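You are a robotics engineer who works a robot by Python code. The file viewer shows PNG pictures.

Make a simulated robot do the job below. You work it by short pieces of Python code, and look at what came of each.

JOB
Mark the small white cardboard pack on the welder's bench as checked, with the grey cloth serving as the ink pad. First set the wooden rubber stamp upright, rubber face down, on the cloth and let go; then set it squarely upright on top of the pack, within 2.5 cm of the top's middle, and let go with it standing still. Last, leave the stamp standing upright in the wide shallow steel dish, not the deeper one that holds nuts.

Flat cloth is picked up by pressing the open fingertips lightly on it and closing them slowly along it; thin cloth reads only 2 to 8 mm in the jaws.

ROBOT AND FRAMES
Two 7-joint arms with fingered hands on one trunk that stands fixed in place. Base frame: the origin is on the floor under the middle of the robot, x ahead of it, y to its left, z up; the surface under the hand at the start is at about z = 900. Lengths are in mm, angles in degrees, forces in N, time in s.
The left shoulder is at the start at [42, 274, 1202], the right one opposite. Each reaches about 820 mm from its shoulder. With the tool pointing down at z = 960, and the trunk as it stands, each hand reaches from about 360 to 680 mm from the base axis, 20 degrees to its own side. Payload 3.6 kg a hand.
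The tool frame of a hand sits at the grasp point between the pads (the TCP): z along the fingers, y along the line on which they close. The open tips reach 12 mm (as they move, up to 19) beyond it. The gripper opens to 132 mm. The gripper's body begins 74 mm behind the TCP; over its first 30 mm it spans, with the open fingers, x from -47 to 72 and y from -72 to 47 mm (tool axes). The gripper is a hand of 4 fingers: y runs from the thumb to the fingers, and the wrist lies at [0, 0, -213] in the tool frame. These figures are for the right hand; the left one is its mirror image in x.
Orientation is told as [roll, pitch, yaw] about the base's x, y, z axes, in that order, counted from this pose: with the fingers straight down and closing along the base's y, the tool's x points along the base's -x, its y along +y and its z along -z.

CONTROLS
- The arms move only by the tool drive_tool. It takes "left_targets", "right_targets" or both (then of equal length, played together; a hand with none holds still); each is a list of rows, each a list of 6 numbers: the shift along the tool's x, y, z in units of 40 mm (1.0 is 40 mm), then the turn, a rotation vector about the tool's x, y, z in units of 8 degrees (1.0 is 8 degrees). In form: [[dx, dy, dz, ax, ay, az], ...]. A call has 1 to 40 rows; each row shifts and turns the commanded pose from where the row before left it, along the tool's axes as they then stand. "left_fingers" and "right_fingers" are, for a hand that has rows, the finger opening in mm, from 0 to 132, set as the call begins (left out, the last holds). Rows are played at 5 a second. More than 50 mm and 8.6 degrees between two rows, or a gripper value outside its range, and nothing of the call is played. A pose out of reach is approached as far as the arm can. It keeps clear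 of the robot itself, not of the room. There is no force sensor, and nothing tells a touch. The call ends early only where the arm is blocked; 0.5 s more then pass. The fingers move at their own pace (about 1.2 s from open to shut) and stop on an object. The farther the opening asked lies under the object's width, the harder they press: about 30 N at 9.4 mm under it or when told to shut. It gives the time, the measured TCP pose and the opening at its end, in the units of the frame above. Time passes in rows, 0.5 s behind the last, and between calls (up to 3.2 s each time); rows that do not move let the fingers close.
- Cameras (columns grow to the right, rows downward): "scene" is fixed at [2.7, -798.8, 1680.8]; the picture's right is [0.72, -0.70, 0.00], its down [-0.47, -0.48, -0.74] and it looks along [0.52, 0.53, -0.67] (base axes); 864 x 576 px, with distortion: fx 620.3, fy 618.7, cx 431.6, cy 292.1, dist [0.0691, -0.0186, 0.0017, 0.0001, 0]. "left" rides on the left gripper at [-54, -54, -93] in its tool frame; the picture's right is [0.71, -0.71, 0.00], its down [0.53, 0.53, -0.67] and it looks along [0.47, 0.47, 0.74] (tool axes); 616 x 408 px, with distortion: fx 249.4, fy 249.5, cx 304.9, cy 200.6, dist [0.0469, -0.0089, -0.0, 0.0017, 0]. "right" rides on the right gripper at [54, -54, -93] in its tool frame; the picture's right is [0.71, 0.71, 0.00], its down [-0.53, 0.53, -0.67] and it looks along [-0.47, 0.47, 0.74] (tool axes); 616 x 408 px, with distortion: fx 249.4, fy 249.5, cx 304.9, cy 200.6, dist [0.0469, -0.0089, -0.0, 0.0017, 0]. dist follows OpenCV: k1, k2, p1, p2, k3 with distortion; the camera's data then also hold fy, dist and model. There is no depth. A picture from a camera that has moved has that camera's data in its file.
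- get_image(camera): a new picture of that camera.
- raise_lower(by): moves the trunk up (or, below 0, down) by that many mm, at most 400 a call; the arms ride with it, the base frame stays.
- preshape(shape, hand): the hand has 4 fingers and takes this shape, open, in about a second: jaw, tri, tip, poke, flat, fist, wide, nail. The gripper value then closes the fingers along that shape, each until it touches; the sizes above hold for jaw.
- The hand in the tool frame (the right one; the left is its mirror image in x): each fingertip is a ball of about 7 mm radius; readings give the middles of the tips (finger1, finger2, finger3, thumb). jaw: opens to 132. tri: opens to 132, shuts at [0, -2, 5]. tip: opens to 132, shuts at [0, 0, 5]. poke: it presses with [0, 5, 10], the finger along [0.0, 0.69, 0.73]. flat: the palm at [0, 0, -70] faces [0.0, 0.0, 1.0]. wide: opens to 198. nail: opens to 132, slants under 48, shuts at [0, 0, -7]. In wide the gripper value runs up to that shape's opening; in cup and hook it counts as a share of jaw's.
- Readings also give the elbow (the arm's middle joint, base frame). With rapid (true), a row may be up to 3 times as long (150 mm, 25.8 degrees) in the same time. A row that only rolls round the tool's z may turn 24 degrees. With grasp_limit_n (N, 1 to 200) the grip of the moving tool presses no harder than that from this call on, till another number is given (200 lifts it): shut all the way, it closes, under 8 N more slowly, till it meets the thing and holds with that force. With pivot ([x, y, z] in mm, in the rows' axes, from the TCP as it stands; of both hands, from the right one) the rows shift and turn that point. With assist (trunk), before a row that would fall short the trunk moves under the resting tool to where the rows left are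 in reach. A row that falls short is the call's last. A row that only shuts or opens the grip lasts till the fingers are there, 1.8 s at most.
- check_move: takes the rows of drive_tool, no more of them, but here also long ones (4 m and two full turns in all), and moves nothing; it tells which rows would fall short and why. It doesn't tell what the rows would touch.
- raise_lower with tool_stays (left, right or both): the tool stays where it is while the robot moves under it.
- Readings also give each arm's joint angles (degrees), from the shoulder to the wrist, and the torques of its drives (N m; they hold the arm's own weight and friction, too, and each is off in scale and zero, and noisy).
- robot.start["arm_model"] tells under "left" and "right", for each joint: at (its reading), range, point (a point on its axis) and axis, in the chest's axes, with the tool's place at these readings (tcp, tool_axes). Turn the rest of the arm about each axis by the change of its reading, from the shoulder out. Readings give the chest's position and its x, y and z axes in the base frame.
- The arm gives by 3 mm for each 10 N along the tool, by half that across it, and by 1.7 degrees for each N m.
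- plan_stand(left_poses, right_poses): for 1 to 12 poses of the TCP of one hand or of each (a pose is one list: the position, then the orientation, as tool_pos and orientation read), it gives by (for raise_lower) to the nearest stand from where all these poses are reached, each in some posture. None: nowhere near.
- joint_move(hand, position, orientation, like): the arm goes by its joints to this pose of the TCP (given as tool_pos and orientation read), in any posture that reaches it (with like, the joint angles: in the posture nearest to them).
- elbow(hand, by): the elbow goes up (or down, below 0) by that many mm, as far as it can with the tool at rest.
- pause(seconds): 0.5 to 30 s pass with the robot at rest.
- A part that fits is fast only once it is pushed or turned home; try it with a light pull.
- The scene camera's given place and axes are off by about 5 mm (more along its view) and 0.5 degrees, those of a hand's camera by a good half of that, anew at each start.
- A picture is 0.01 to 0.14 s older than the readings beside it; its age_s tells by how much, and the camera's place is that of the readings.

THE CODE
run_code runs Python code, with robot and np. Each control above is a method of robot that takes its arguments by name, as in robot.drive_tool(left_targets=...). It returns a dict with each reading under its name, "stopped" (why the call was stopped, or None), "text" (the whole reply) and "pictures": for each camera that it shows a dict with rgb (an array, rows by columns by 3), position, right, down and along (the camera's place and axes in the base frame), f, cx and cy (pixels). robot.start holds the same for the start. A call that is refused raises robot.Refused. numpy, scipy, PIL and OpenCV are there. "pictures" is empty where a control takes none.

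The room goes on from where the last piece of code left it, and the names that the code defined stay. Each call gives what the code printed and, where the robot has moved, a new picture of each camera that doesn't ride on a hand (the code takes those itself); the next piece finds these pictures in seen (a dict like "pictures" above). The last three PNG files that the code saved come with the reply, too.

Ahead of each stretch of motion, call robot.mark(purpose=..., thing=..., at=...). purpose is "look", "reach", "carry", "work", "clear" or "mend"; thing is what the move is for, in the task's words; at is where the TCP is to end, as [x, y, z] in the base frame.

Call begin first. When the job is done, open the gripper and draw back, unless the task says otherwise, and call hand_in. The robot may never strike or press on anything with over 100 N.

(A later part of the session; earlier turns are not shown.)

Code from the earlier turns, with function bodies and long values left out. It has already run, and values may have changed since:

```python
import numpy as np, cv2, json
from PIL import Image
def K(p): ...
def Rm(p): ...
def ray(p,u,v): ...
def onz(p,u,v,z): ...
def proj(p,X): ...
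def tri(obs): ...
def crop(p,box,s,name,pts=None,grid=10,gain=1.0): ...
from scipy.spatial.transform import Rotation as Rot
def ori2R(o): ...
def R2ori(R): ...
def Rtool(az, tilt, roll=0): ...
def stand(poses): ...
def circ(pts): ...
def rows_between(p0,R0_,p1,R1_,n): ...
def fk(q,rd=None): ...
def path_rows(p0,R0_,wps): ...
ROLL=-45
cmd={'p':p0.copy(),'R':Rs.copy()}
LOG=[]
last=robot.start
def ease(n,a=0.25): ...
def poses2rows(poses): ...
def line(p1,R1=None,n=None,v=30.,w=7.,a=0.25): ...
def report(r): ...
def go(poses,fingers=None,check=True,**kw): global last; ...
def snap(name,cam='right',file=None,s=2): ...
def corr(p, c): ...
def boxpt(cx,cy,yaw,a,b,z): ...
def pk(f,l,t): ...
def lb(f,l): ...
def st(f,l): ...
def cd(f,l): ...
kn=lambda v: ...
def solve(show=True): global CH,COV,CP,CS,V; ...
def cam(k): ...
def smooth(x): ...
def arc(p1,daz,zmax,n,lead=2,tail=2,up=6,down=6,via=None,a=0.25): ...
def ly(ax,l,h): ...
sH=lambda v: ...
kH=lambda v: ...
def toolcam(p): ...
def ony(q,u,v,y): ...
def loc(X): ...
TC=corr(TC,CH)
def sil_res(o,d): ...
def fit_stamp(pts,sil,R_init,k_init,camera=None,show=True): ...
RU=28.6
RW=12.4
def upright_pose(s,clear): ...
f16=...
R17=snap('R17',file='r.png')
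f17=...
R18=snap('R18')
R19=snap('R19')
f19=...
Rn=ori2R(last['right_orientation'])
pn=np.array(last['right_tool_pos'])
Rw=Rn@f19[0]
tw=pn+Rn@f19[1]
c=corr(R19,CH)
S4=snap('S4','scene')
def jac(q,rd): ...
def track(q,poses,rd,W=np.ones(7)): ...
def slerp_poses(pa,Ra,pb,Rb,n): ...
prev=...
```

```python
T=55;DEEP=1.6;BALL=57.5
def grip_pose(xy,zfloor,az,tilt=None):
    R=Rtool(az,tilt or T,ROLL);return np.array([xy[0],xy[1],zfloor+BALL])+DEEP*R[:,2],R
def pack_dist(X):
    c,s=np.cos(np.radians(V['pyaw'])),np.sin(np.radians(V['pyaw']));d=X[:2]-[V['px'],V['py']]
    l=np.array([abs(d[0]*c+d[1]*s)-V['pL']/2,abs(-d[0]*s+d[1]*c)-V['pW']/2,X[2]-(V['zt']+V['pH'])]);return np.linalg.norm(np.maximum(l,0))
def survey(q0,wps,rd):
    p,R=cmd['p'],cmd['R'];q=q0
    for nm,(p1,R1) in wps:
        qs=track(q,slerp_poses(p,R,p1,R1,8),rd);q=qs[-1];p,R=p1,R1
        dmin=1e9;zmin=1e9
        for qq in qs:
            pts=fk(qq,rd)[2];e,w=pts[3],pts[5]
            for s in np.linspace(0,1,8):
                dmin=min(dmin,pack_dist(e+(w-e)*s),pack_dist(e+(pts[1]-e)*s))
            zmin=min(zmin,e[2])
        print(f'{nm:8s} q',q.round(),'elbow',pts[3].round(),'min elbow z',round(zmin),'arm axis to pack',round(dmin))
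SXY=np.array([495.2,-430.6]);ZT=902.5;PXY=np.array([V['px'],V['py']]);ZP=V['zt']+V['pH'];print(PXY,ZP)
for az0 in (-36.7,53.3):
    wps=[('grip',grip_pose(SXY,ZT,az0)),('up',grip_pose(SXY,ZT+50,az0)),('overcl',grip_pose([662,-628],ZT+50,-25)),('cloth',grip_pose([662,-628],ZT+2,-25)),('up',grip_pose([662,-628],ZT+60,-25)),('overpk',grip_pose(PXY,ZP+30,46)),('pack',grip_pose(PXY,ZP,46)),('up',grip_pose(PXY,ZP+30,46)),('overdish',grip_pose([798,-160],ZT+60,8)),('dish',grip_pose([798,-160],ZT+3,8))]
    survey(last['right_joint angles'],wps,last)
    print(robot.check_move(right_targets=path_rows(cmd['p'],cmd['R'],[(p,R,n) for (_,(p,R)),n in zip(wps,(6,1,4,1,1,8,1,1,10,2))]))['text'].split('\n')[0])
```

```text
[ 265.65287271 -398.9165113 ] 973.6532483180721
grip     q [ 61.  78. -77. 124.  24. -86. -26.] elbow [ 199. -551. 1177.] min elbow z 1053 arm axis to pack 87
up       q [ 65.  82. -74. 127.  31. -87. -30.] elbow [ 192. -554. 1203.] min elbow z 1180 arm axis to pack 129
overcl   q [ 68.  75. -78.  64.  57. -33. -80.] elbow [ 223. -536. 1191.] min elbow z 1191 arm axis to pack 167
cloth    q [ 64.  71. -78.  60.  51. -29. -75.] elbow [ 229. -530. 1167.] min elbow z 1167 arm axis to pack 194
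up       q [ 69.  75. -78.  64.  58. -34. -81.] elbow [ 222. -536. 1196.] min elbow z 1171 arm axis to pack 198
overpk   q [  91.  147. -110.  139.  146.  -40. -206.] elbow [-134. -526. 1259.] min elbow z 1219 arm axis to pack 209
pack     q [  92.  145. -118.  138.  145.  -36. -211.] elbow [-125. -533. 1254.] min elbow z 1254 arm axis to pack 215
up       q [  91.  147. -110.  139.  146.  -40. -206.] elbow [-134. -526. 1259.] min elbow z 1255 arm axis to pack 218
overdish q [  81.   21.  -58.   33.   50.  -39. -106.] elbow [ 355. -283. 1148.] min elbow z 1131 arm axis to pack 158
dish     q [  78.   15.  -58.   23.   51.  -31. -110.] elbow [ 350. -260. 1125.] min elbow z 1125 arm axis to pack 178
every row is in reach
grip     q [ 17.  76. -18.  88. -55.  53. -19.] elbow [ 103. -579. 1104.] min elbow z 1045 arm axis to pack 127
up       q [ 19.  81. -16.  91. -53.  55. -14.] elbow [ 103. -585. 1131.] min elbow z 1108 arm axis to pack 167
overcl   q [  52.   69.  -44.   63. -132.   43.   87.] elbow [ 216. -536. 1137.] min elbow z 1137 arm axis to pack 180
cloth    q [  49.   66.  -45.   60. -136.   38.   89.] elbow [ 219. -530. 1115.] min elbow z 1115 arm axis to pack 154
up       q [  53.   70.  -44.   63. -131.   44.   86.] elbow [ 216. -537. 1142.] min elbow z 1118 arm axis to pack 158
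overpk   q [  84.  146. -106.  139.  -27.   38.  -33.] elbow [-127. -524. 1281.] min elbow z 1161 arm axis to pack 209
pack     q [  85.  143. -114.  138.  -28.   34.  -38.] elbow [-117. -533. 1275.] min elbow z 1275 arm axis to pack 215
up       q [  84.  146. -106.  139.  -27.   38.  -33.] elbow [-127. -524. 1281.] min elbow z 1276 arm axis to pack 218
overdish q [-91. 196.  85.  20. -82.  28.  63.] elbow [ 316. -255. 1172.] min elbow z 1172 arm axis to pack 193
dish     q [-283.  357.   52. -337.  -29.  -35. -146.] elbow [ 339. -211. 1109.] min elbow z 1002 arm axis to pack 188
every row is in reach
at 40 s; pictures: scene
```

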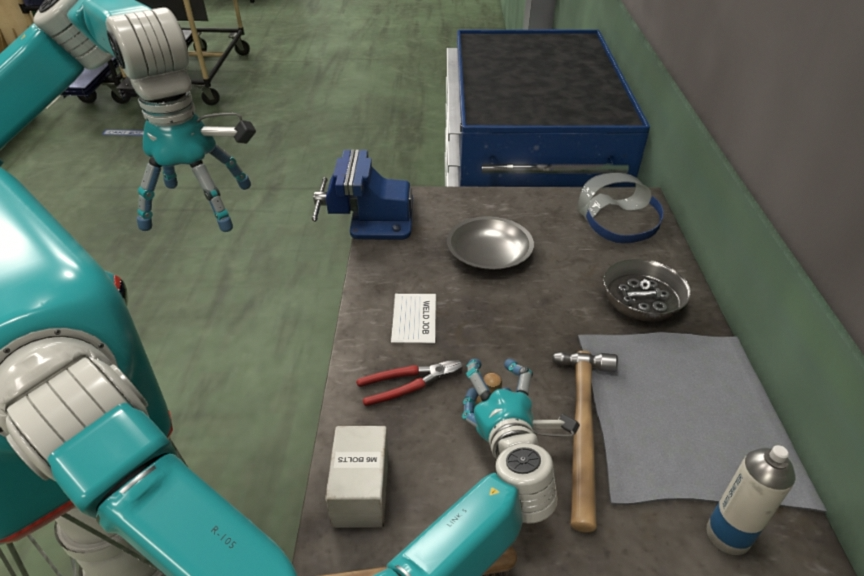

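```python
for rel in (80,70):
    az0=143.3-rel;azp=136.1-rel
    wps=[('grip',grip_pose(SXY,ZT,az0)),('up',grip_pose(SXY,ZT+50,az0)),('overcl',grip_pose([662,-628],ZT+50,-20)),('cloth',grip_pose([662,-628],ZT+2,-20)),('up',grip_pose([662,-628],ZT+60,-20)),('overpk',grip_pose(PXY,ZP+30,azp)),('pack',grip_pose(PXY,ZP,azp)),('up',grip_pose(PXY,ZP+30,azp)),('overdish',grip_pose([790,-160],ZT+60,8)),('dish',grip_pose([798,-160],ZT+3,8))]
    survey(last['right_joint angles'],wps,last)
    for dx in (0,10,20):
        w2=wps[:-2]+[('o',grip_pose([798+dx,-160],ZT+50,8)),('d',grip_pose([798+dx,-160],ZT+3,8))]
        print(dx,robot.check_move(right_targets=path_rows(cmd['p'],cmd['R'],[(p,R,n) for (_,(p,R)),n in zip(w2,(3,1,6,1,1,8,1,1,10,2))]))['text'].split('\n')[0][:200])
```

```text
grip     q [ 23.  72. -19.  79. -54.  66. -28.] elbow [ 129. -569. 1092.] min elbow z 1044 arm axis to pack 128
up       q [ 26.  76. -18.  82. -52.  68. -23.] elbow [ 129. -575. 1117.] min elbow z 1096 arm axis to pack 165
overcl   q [  52.   71.  -46.   62. -124.   38.   78.] elbow [ 212. -540. 1142.] min elbow z 1122 arm axis to pack 186
cloth    q [  49.   67.  -47.   59. -127.   33.   80.] elbow [ 214. -534. 1120.] min elbow z 1120 arm axis to pack 161
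up       q [  53.   71.  -46.   62. -123.   39.   78.] elbow [ 211. -541. 1147.] min elbow z 1123 arm axis to pack 165
overpk   q [ 48. 140. -82. 133.   5.  44. -68.] elbow [ -60. -518. 1357.] min elbow z 1168 arm axis to pack 216
pack     q [ 48. 135. -87. 133.   5.  40. -73.] elbow [ -47. -532. 1345.] min elbow z 1345 arm axis to pack 213
up       q [ 48. 140. -82. 133.   5.  44. -68.] elbow [ -60. -518. 1357.] min elbow z 1346 arm axis to pack 216
overdish q [-269.   26.  264.   40. -107.   29.   90.] elbow [ 357. -296. 1194.] min elbow z 1194 arm axis to pack 185
dish     q [-275.   17.  267.   23. -101.   24.   77.] elbow [ 354. -259. 1145.] min elbow z 1145 arm axis to pack 195
0 every row is in reach
10 right hand would fall short: row 34 (row 34: the arm is stretched; short by 24.0 mm and 0.0 degrees; the last pose is in reach with the trunk moved by -50.0 mm; with assist the robot looks for a place
20 right hand would fall short: row 32, 33, 34 (row 32: the arm is stretched; short by 9.0 mm and 1.0 degrees; the last pose is in reach with the trunk moved by -100.0 mm; with assist the robot looks for
grip     q [ 30.  68. -22.  70. -54.  79. -36.] elbow [ 159. -556. 1087.] min elbow z 1044 arm axis to pack 129
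up       q [ 33.  72. -21.  72. -53.  81. -31.] elbow [ 159. -562. 1110.] min elbow z 1090 arm axis to pack 158
overcl   q [  52.   71.  -47.   62. -124.   38.   79.] elbow [ 212. -540. 1143.] min elbow z 1114 arm axis to pack 187
cloth    q [  49.   67.  -48.   59. -127.   33.   81.] elbow [ 215. -534. 1121.] min elbow z 1121 arm axis to pack 161
up       q [  53.   71.  -47.   62. -123.   39.   78.] elbow [ 211. -541. 1148.] min elbow z 1124 arm axis to pack 165
overpk   q [ 25. 138. -65. 127.  14.  53. -81.] elbow [ -10. -513. 1382.] min elbow z 1169 arm axis to pack 217
pack     q [ 24. 133. -66. 127.  13.  50. -84.] elbow [ 1.000e+00 -5.290e+02  1.365e+03] min elbow z 1365 arm axis to pack 211
up       q [ 25. 138. -65. 127.  14.  53. -81.] elbow [ -10. -513. 1382.] min elbow z 1367 arm axis to pack 214
overdish q [ 603.  620.  823. -257. 1366.  402.  515.] elbow [ 114.  -12. 1067.] min elbow z 1067 arm axis to pack 198
dish     q [ 6204.   726. -1316.   359.  2949.  4345.  4369.] elbow [ 350. -260. 1125.] min elbow z 1125 arm axis to pack 177
0 every row is in reach
10 right hand would fall short: row 34 (row 34: the arm is stretched; short by 22.0 mm and 0.0 degrees; the last pose is in reach with the trunk moved by -50.0 mm; with assist the robot looks for a place
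20 right hand would fall short: row 32, 33, 34 (row 32: the arm is stretched; short by 9.0 mm and 1.0 degrees; the last pose is in reach with the trunk moved by -100.0 mm; with assist the robot looks for
at 40 s; pictures: scene
```

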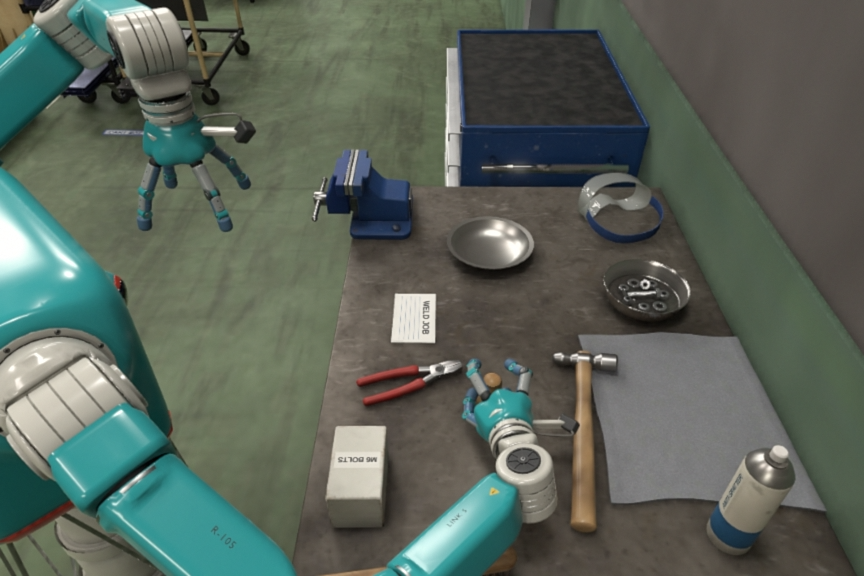

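```python
T=60;DEEP=1.8;AZ=63.3
pg,Rg=grip_pose(SXY,902.8,AZ)
robot.mark(purpose='reach',thing='wooden rubber stamp',at=[float(x) for x in pg.round()])
r=go(line(pg-[0.5,-0.4,1.3],Rg,n=4))
print('off',(np.array(r['right_tool_pos'])-pg).round(1))
R20=snap('R20')
Rn=ori2R(last['right_orientation']);pn=np.array(last['right_tool_pos'])
def model_pts(R,t): return [R@np.array(x,float)+t for x in [(0,0,78),(0,0,61),(0,0,35.5),(-RU,-RW,0),(-RU,RW,0),(RU,RW,0),(-30.1,-13.9,16.3),(-30.1,13.9,16.3),(30.1,13.9,16.3),(30.1,-13.9,16.3)]]
Rp,tp=Rn.T@Rw,Rn.T@(tw-pn);print('ball in tool',(Rp@[0,0,BALL]+tp).round(1))
crop(R20,(230,80,480,260),5,'a.png',gain=1.5,pts=proj(TC,model_pts(Rp,tp)))
```

```text
rows 4 max step 2.4 6.0
t 41.6 stopped None tcp [496.3, -429.4, 961.1] err [ 0.9 -0.6  3. ] rot err [-0.03 -0.06  0.05] open 55.7
 q [20.6, 70.5, -16.3, 78.2, -50.5, 66.4, -31.4] tau [8.31, 12.6, 5.84, 1.28, 0.45, -0.28, -0.05] elbow [125.0, -566.3, 1080.0] chest [4.5, -0.5, 1171.4]
 tips [[36.0, 0.3, 4.8], [-0.5, 35.2, 5.4], [-35.1, 0.0, 4.6], [1.0, -33.7, 5.3]]
off [ 0.4 -0.2  1.7]
ball in tool [ 0.6  1.3 -1. ]
at 42 s; pictures: scene, a.png
```

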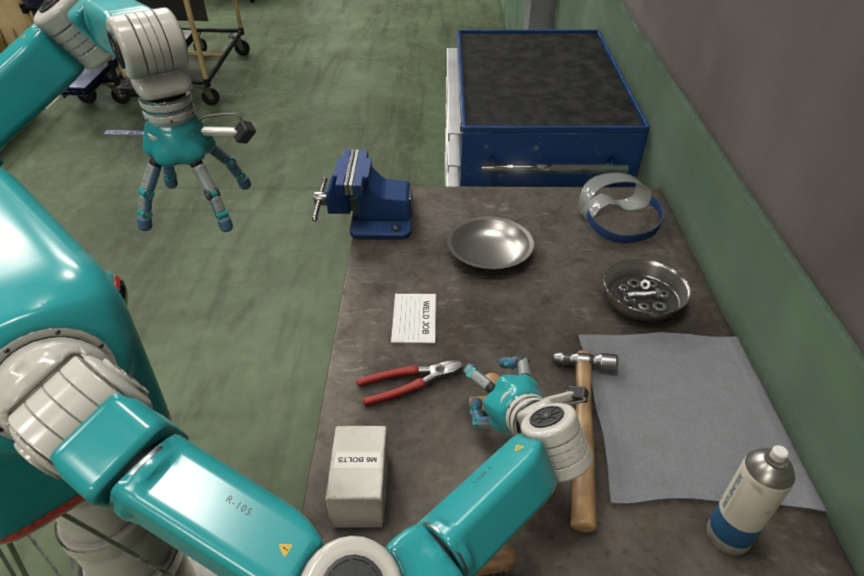

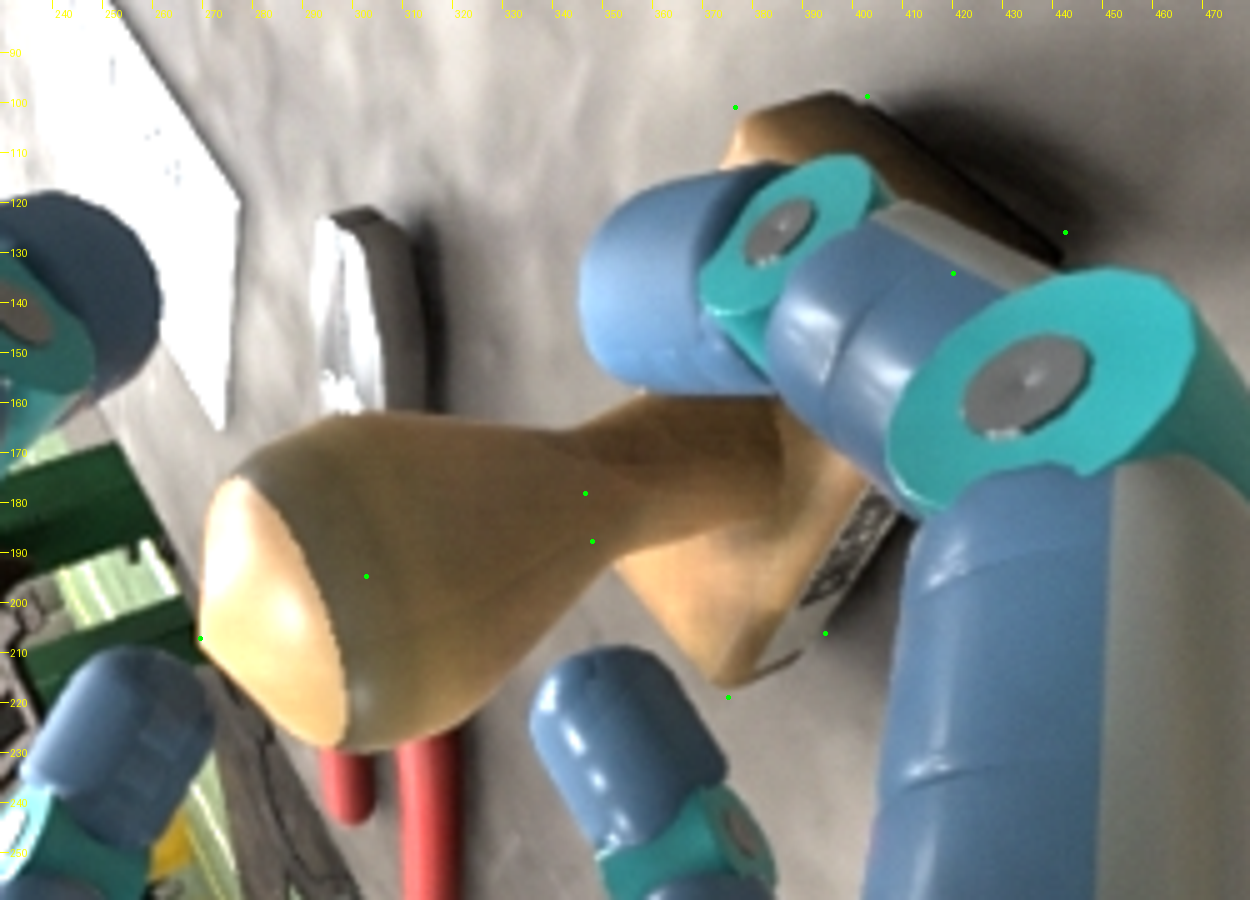

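```python
p1=cmd['p']+[0,0,-2.4]
r=go([(p1,cmd['R'])]*5,fingers=0,grasp_limit_n=4,check=False)
R21=snap('R21');crop(R21,(230,80,480,260),5,'a.png',gain=1.5)
```

```text
rows 5 max step 2.4 0.0
t 43.0 stopped None tcp [494.9, -429.3, 958.6] err [-0.5 -0.5  2.9] rot err [ 0.17 -0.   -0.22] open 24.9
 q [20.4, 70.3, -16.4, 78.3, -50.5, 66.1, -31.6] tau [8.73, 12.25, 5.77, 1.3, 0.49, -0.24, -0.08] elbow [122.9, -565.7, 1081.1] chest [4.4, -0.4, 1171.4]
 tips [[20.2, 0.1, 6.3], [0.3, 22.1, 5.4], [-20.5, 0.1, 6.6], [-0.3, -19.0, 4.9]]
at 43 s; pictures: scene, a.png
```

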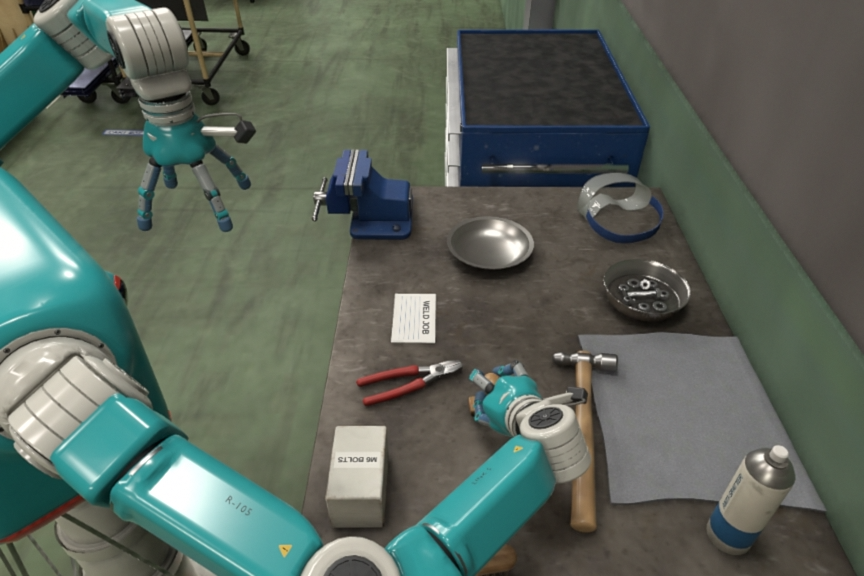

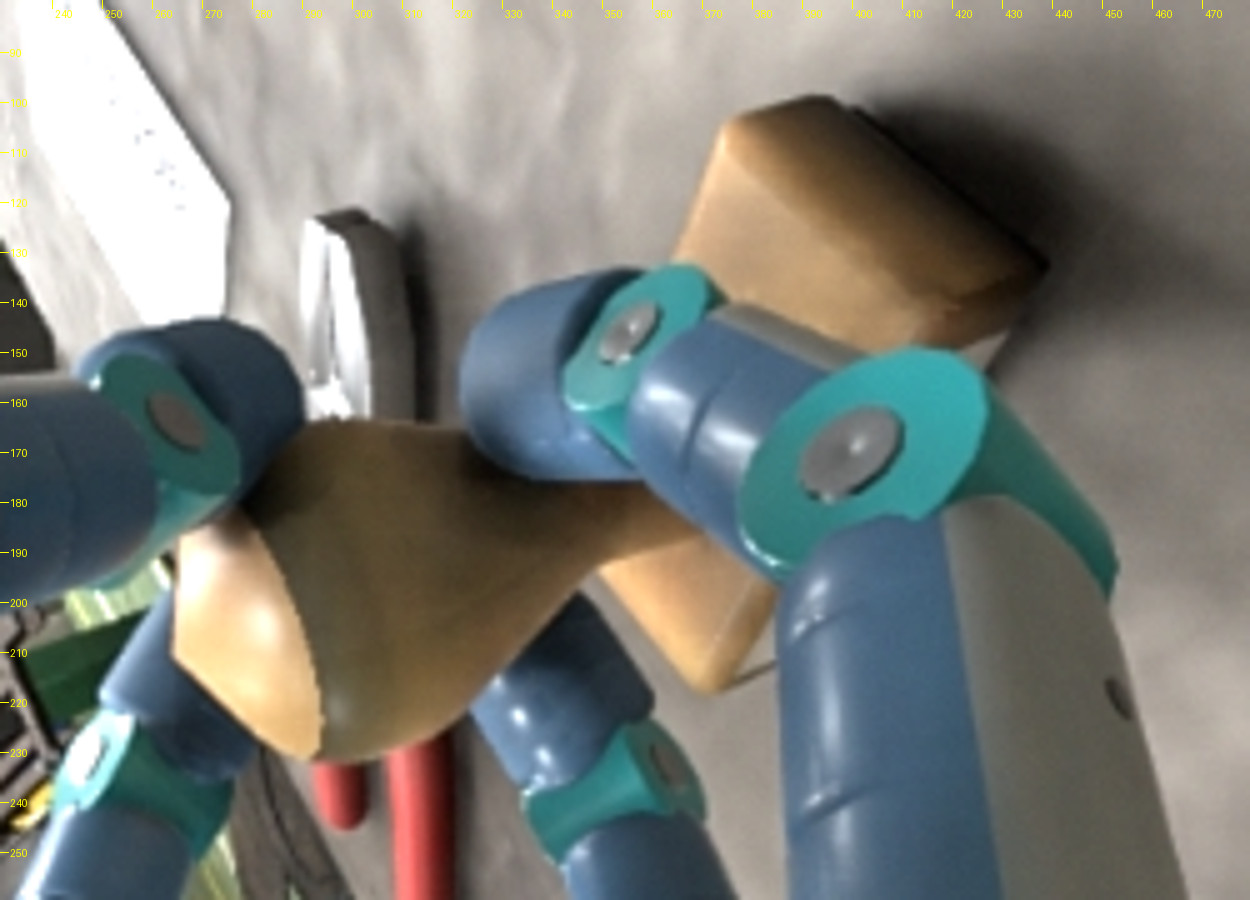

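```python
GRIP1={'cmd':cmd['p'].copy(),'meas':np.array(last['right_tool_pos']),'R':ori2R(last['right_orientation'])}
robot.mark(purpose='carry',thing='wooden rubber stamp onto the grey cloth',at=[663,-628,961])
r=go(line(cmd['p']+[0,0,7.5],n=2))
R22=snap('R22');crop(R22,(230,80,480,260),5,'a.png',gain=1.5)
r=robot.pause(seconds=2.5);last=r;report(r)
R23=snap('R23');crop(R23,(230,80,480,260),5,'b.png',gain=1.5)
def shift(pa,pb,box):
    A=cv2.cvtColor(pa['rgb'],cv2.COLOR_RGB2GRAY).astype(np.float32);B=cv2.cvtColor(pb['rgb'],cv2.COLOR_RGB2GRAY).astype(np.float32)
    t=A[box[1]:box[3],box[0]:box[2]];m=8;s=B[box[1]-m:box[3]+m,box[0]-m:box[2]+m]
    t=cv2.resize(t,None,fx=5,fy=5,interpolation=cv2.INTER_CUBIC);s=cv2.resize(s,None,fx=5,fy=5,interpolation=cv2.INTER_CUBIC)
    c=cv2.matchTemplate(s,t,cv2.TM_CCOEFF_NORMED);_,v,_,l=cv2.minMaxLoc(c);return (round(l[0]/5-m,1),round(l[1]/5-m,1),round(v,2))
for pa,pb in ((R21,R22),(R22,R23)):
    print('knob',shift(pa,pb,(272,186,300,226)),'far corner',shift(pa,pb,(368,95,400,120)),'left corner',shift(pa,pb,(360,200,382,222)))
```

```text
rows 2 max step 3.8 0.0
t 43.9 stopped None tcp [495.2, -431.2, 964.0] err [-0.2 -2.4  0.8] rot err [ 0.05  0.   -0.15] open 25.0
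 q [20.6, 70.9, -16.1, 78.5, -50.2, 66.5, -31.1] tau [9.6, 12.53, 6.1, 0.97, 0.64, -0.2, -0.12] elbow [125.8, -568.8, 1083.5] chest [4.4, -0.4, 1171.4]
 tips [[20.0, -0.6, 5.5], [0.0, 20.6, 5.0], [-18.8, -0.4, 4.8], [-0.3, -16.1, 4.9]]
t 46.4 stopped None tcp [496.4, -429.2, 964.2] err [ 1.  -0.4  1. ] rot err [ 0.05  0.   -0.15] open 25.7
 q [20.6, 70.9, -16.2, 78.6, -50.3, 66.4, -31.0] tau [9.12, 12.27, 6.02, 1.25, 0.62, -0.25, -0.09] elbow [125.8, -568.8, 1083.5] chest [4.5, -0.4, 1171.4]
 tips [[19.6, 0.2, 4.3], [0.0, 20.6, 5.0], [-19.5, -0.1, 4.9], [-0.3, -16.1, 4.9]]
knob (6.6, 7.2, 0.93) far corner (-5.8, 0.0, 0.98) left corner (-3.4, -1.4, 0.88)
knob (-1.0, 1.2, 1.0) far corner (0.2, -0.2, 1.0) left corner (-0.6, -0.8, 0.99)
at 46 s; pictures: scene, a.png, b.png
```

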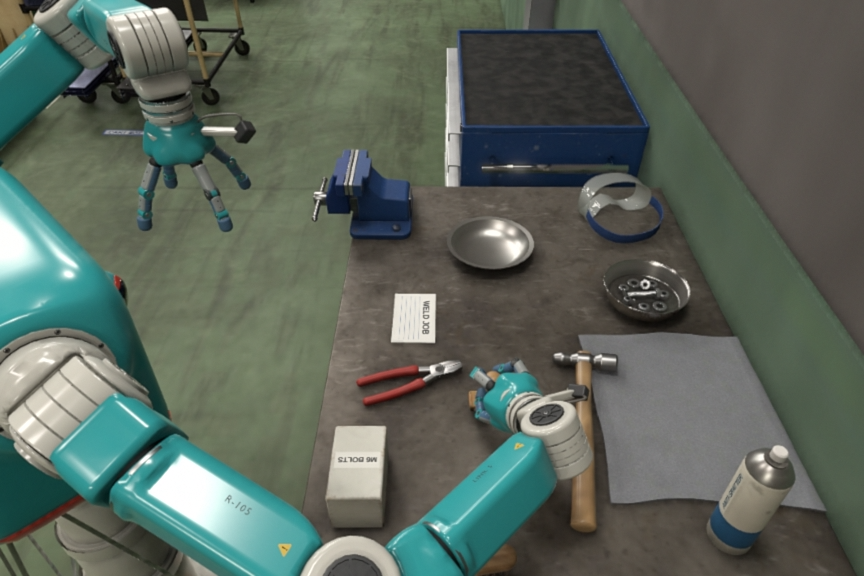

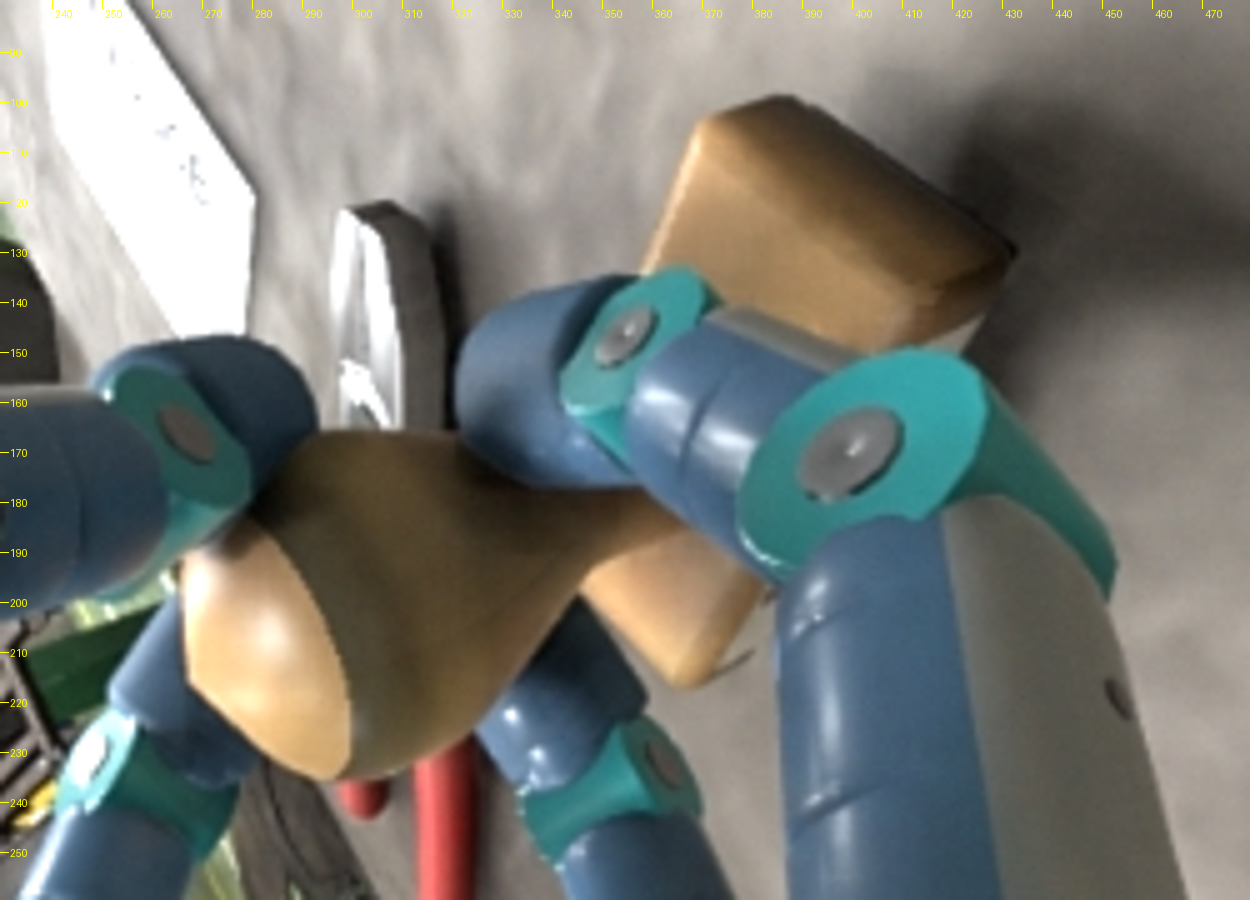

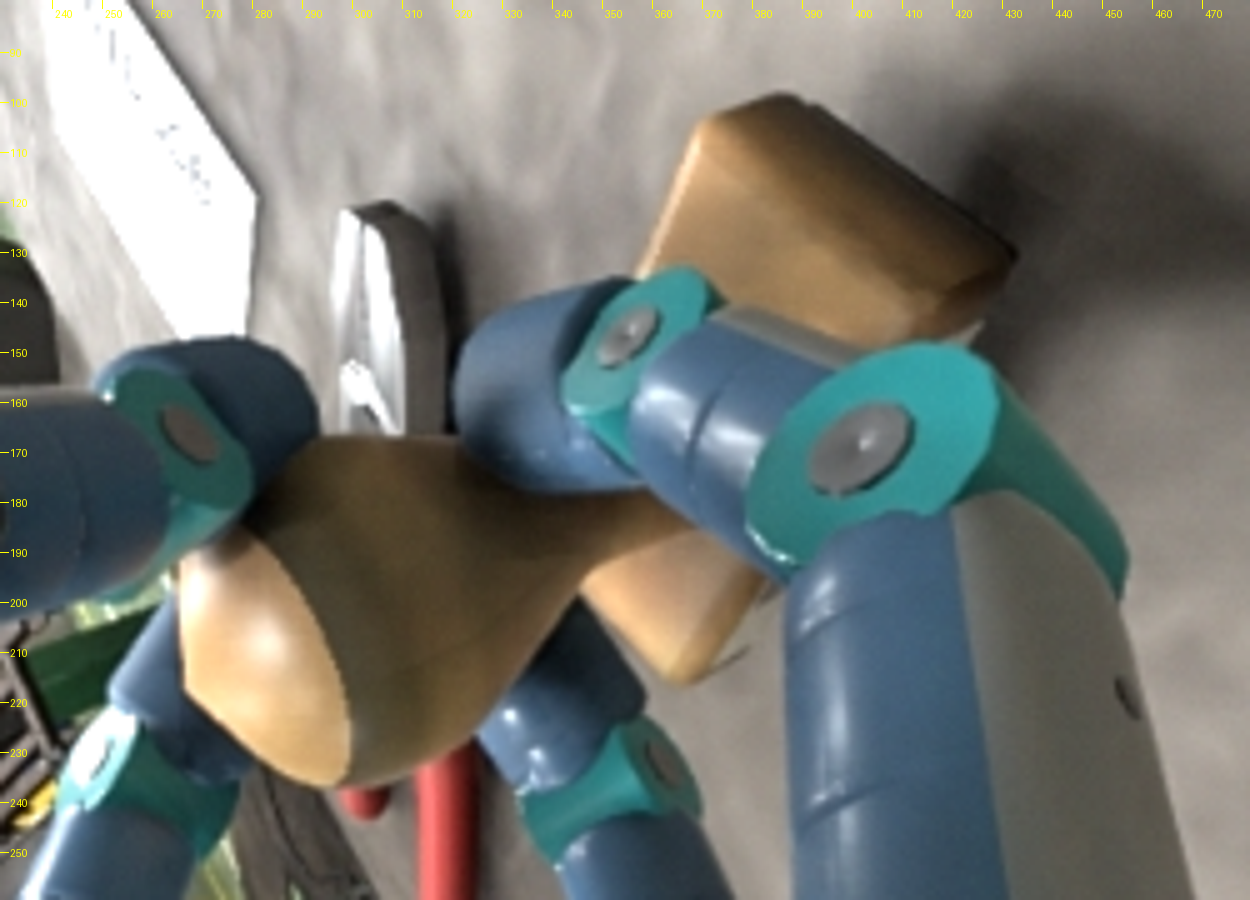

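```python
f21=fit_stamp([((0,0,78),264.3,210.7),((-RU,-RW,0),401,100.7),((-RU,RW,0),439.3,132.3),((29,12.7,16.3),370.5,218.3)],[(292,163.7),(303,163.3),(320,164.7),(297,231.8),(310,229.3),(322,222.5),(335,207),(350,192.5),(365,186.7)],Rp,[0,0,-3])
f23=fit_stamp([((0,0,78),266.3,217.3),((-RU,-RW,0),393,100.3),((-RU,RW,0),433.3,130.3),((29,12.7,16.3),365,216.5)],[(294,166.7),(305,166.3),(320,166.5),(297,236.8),(310,234),(322,227.5),(335,210.5),(349,193),(364,186.3)],Rp,[0,0,-3])
Rn=ori2R(last['right_orientation']);pn=np.array(last['right_tool_pos'])
def lean(f,Rn):
    Rw=Rn@f[0];z=Rw[:,2];h=np.r_[Rn[:2,2],0];h/=np.linalg.norm(h);l=np.cross([0,0,1.],h)
    return 'lean fwd %.1f left %.1f, long axis az %.1f'%(np.degrees(np.arcsin(z@h)),np.degrees(np.arcsin(z@l)),np.degrees(np.arctan2(Rw[1,0],Rw[0,0])))
print(lean(f21,GRIP1['R']),(GRIP1['meas']+GRIP1['R']@f21[1]).round(1))
print(lean(f23,Rn),(pn+Rn@f23[1]).round(1))
crop(R23,(230,80,480,260),5,'b.png',gain=1.5,pts=proj(TC,model_pts(*f23)))
```

```text
knob [-3.1 -2.3 -4.5] turn [2.  1.1 1.6] rms 0.79 res [ 0.3 -0.5 -0.2 -0.   0.4 -1.5 -1.5 -1.2  0.1  0.1  0.3 -0.2  0.4  1.2
 -0.7 -0.5 -1.9  0.1  0.   0.1]
knob [-2.6 -2.4 -7.8] turn [ 6.7 -3.   3.1] rms 0.52 res [-0.2 -0.4 -0.  -0.1  0.1 -1.  -1.  -0.6 -0.   0.   1.   0.7 -0.3  0.3
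 -0.3 -0.2 -1.   0.2 -0.1  0.1]
lean fwd -0.9 left -0.3, long axis az 140.3 [ 493.7 -429.8  903.1]
lean fwd -7.1 left -1.1, long axis az 139.4 [ 496.4 -426.4  910.6]
at 46 s; pictures: b.png
```

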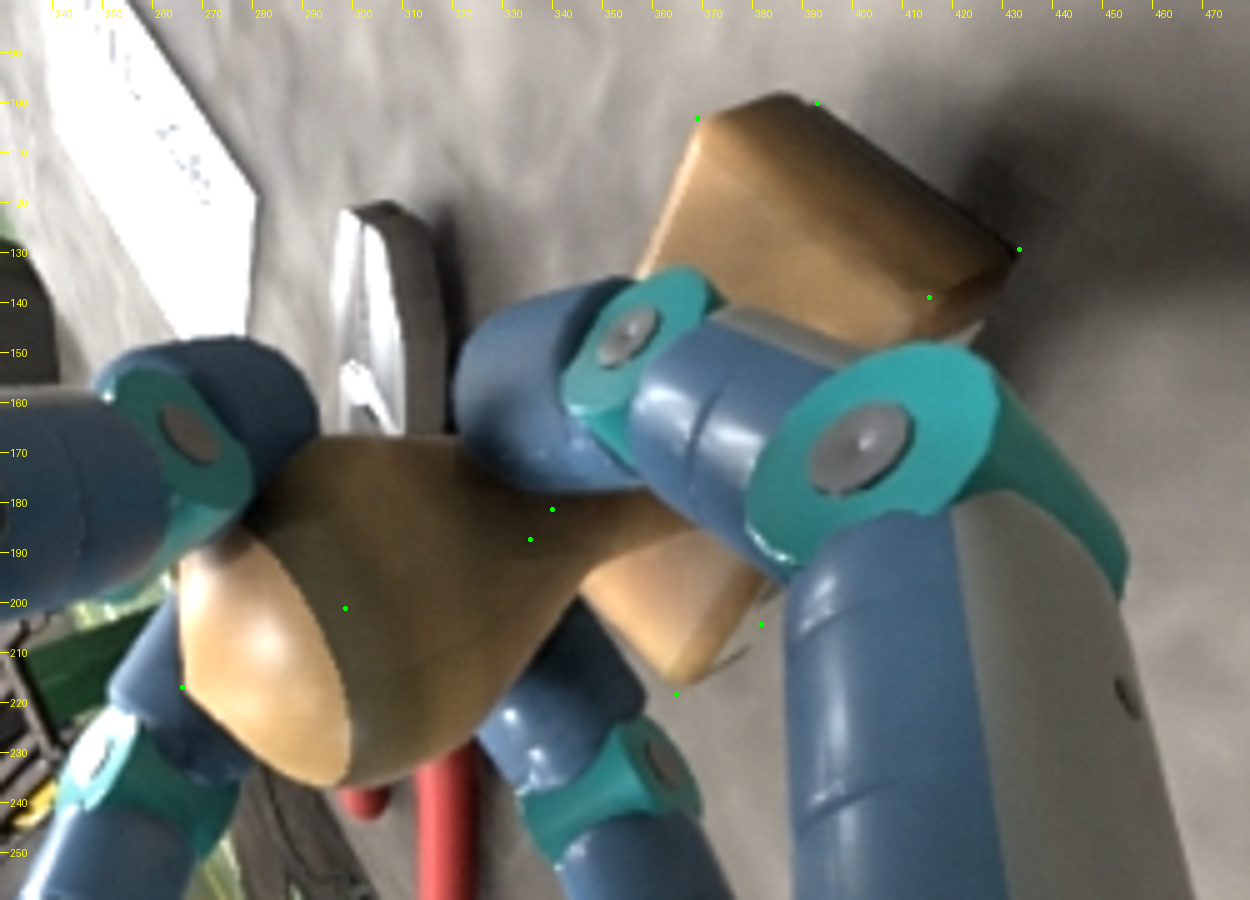

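```python
def level_pose(f,xy,zb,az,extra=0.):
    # tool pose that holds the stamp (in-hand pose f) upright with its face at xy,zb; the fingers head toward az
    R=cmd['R'];z=R@f[0][:,2];ax=np.cross(z,[0,0,1.]);R=Rot.from_rotvec(ax/np.linalg.norm(ax)*np.arcsin(np.linalg.norm(ax))).as_matrix()@R
    a0=np.degrees(np.arctan2(R[1,2],R[0,2]));R=Rot.from_euler('z',az-a0,degrees=True).as_matrix()@R
    l=np.array([-np.sin(np.radians(az)),np.cos(np.radians(az)),0]);R=Rot.from_rotvec(l*np.radians(extra)).as_matrix()@R
    return np.array([xy[0],xy[1],zb])-R@f[1],R
def azof(R): return np.degrees(np.arctan2(R[1,2],R[0,2]))
def carry(p1,R1,zmax,n,**kw):
    daz=(azof(R1)-azof(cmd['R'])+180)%360-180;ps=arc(p1,daz,zmax,n,**kw)
    rv=Rot.from_matrix(ps[-1][1].T@R1).as_rotvec();N=len(ps)
    return [(p,R@Rot.from_rotvec(rv*smooth((i+1)/N)).as_matrix()) for i,(p,R) in enumerate(ps)]
CXY=np.array([660.,-626.])
pc,Rc_=level_pose(f23,CXY,903+1.5+10,-22,extra=0.8);print(pc,np.degrees(np.arccos(-Rc_[2,2])))
r=go(carry(pc-[0,0,2],Rc_,1012,14,lead=1,tail=1,up=5,down=5))
R24=snap('R24',file='r.png');crop(R24,(230,70,510,260),5,'a.png',gain=1.2)
```

```text
[ 664.37722279 -627.97368356  967.92198515] 52.19490401722208
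rows 16 max step 23.8 7.4
t 50.1 stopped None tcp [665.0, -627.9, 968.8] err [0.6 0.1 2.9] rot err [-0.23 -0.11 -0.14] open 25.7
 q [51.2, 67.0, -47.0, 58.3, -126.3, 38.4, 79.0] tau [13.25, 10.98, 5.34, 0.79, -0.35, -0.55, -0.06] elbow [219.4, -533.0, 1125.4] chest [4.7, -0.4, 1171.4]
 tips [[19.6, 0.2, 4.3], [-0.1, 20.0, 3.4], [-18.1, -0.4, 5.2], [-0.3, -16.1, 4.9]]
at 50 s; pictures: scene, r.png, a.png
```

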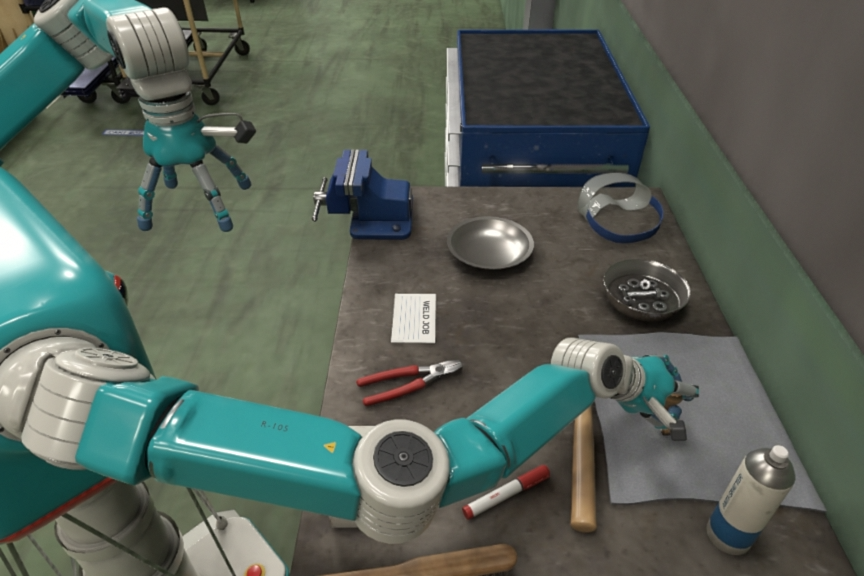

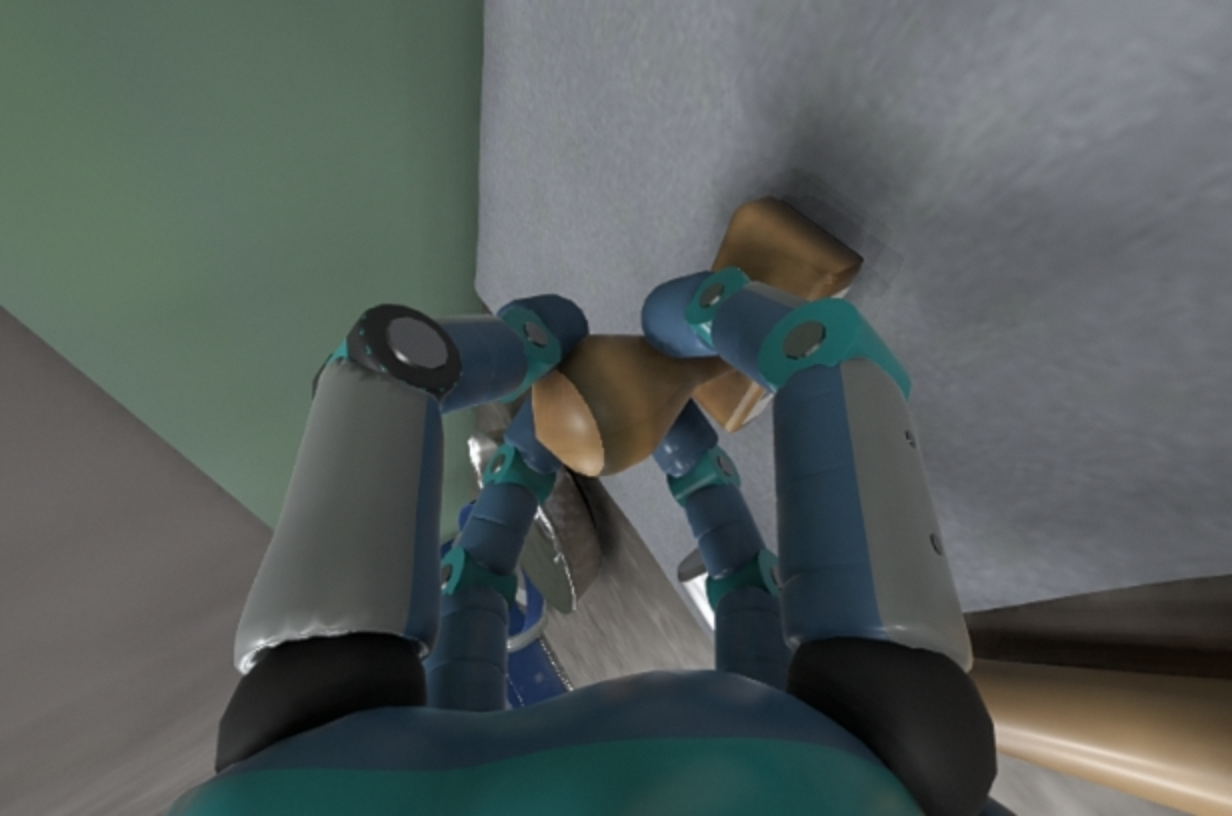

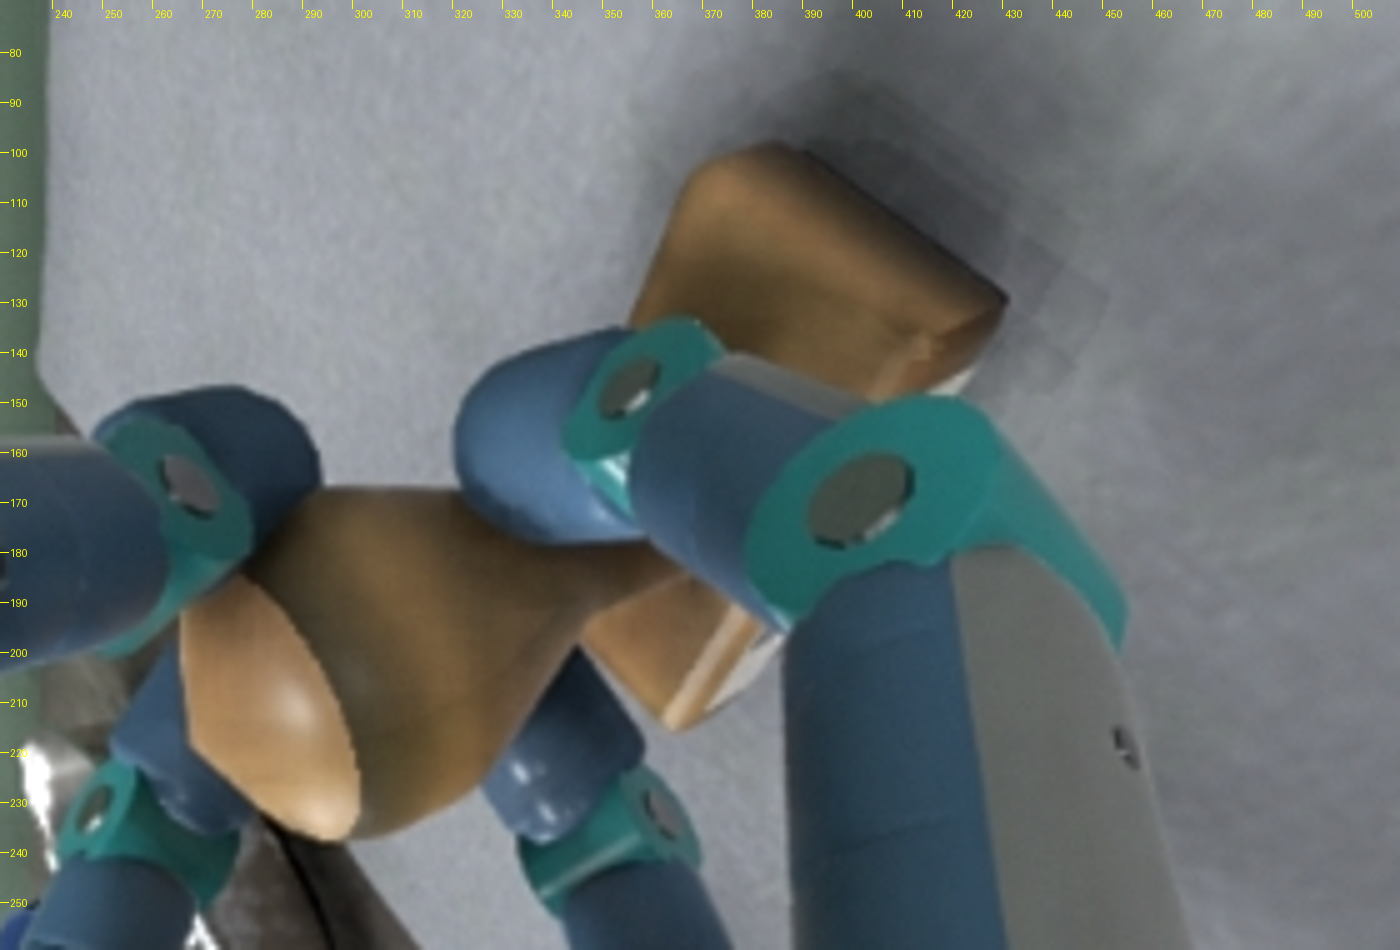

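```python
f24=fit_stamp([((0,0,78),267.3,218.7),((-RU,-RW,0),391,100),((-RU,RW,0),431.3,129.3),((29,12.7,16.3),363.3,215.7)],[(295,167),(305,166.6),(320,167.3),(297,237.8),(310,235.3),(323,228.3),(336,210),(348,192.5),(364,185.7)],f23[0],[-2,-2,-7])
Rn=ori2R(last['right_orientation']);pn=np.array(last['right_tool_pos'])
tw=pn+Rn@f24[1];print(lean(f24,Rn),tw.round(1))
pc,Rc_=level_pose(f24,tw[:2],903.6,-22)
dz=903.6-tw[2];print(dz)
r=go(line(np.r_[cmd['p'][:2],cmd['p'][2]+dz],Rc_,n=3))
R25=snap('R25');crop(R25,(230,70,510,260),5,'a.png',gain=1.2)
print('knob',shift(R24,R25,(272,190,300,230)),'corner',shift(R24,R25,(365,95,395,120)))
```

```text
knob [-2.2 -2.6 -8.7] turn [ 1.6 -1.3  0.7] rms 0.47 res [-0.4 -0.2 -0.3 -0.2  0.2 -0.6 -1.1 -0.4  0.2  0.1  0.1  0.8 -0.3  0.4
 -0.3 -0.9 -0.6  0.1 -0.   0. ]
lean fwd -1.5 left -0.3, long axis az 54.2 [ 662.  -626.6  915.8]
-12.20827004728153
rows 3 max step 4.5 0.5
t 51.2 stopped None tcp [663.7, -630.1, 955.3] err [-0.7 -2.1  1.6] rot err [-0.03 -0.12  0.04] open 25.6
 q [51.4, 65.8, -47.5, 56.0, -124.5, 38.1, 76.2] tau [12.76, 9.73, 4.79, 0.4, -0.21, -0.43, -0.1] elbow [221.5, -528.5, 1124.1] chest [4.6, -0.5, 1171.4]
 tips [[18.8, 0.5, 4.2], [0.7, 19.0, 3.4], [-16.8, 0.4, 4.2], [-0.3, -16.1, 4.9]]
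knob (-6.6, 8.0, 0.91) corner (-8.0, 2.2, 0.82)
at 51 s; pictures: scene, a.png
```

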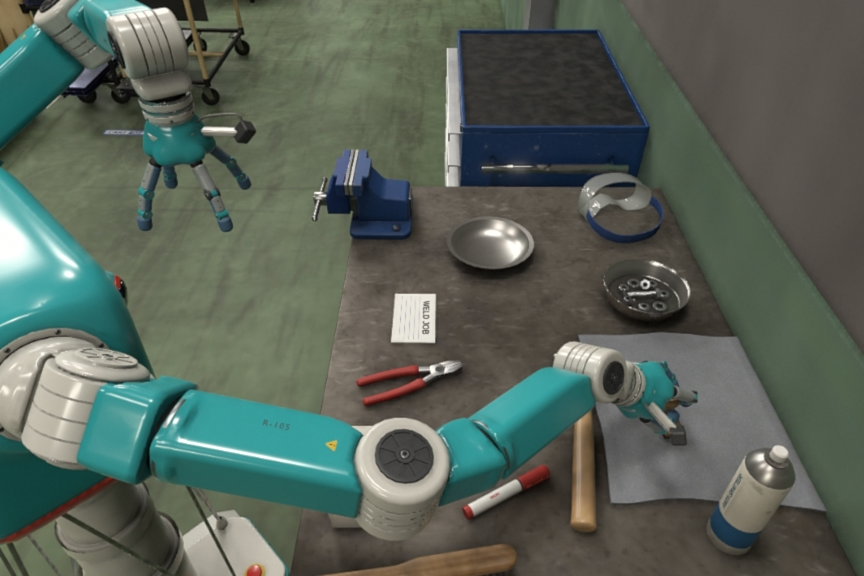

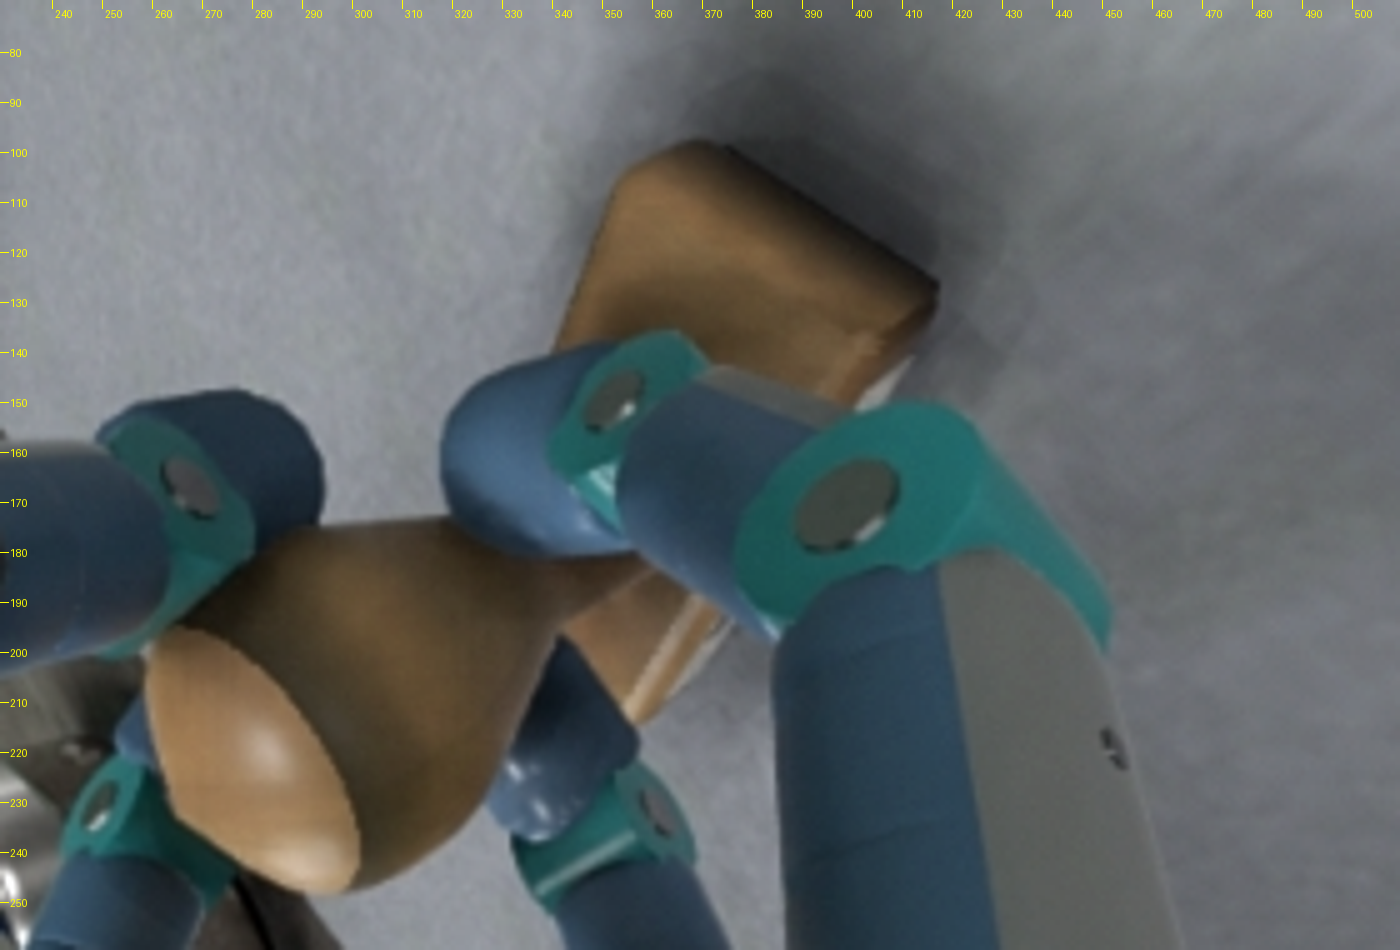

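```python
f25=fit_stamp([((0,0,78),264.3,232),((-RU,-RW,0),375,98.5),((-RU,RW,0),417.3,126.5),((29,12.7,16.3),354.5,214.5)],[(295,174.3),(305,173.6),(317,172.7),(297,248.3),(310,244.3),(323,233),(331,217),(342,196),(358,184.7)],f24[0],[-4,-4,-13])
Rn=ori2R(last['right_orientation']);pn=np.array(last['right_tool_pos'])
tw=pn+Rn@f25[1];print(lean(f25,Rn),tw.round(1))
print([ (pn+Rn@(f25[0]@[x,y,0]+f25[1])).round(1) for x in(-RU,RU) for y in (-RW,RW)])
R26=snap('R26');print(shift(R25,R26,(272,200,300,240)),shift(R25,R26,(350,95,385,120)))
crop(R26,(230,70,510,260),5,'a.png',gain=1.3,pts=proj(TC,model_pts(*f25)))
Image.fromarray(R26['rgb']).resize((1232,816),Image.BICUBIC).save('r.png')
S5=snap('S5','scene');crop(S5,(630,360,730,460),10,'b.png',gain=1.4)
```

```text
knob [ -4.3  -3.4 -13.7] turn [ 6.1 -4.  -0.7] rms 0.49 res [-0.5  0.7 -0.2  0.2  0.4 -0.5 -0.6  0.   0.4  0.2 -0.1  1.   0.4 -0.1
 -0.6  0.7 -1.   0.2 -0.1 -0. ]
lean fwd -7.3 left 1.4, long axis az 54.2 [ 663.9 -630.9  907.6]
[array([ 657.2, -661.3,  909. ]), array([ 637.2, -646.9,  905.8]), array([ 690.6, -614.9,  909.4]), array([ 670.7, -600.5,  906.2])]
(0.0, 0.0, 1.0) (0.0, 0.0, 1.0)
at 51 s; pictures: a.png, r.png, b.png
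```

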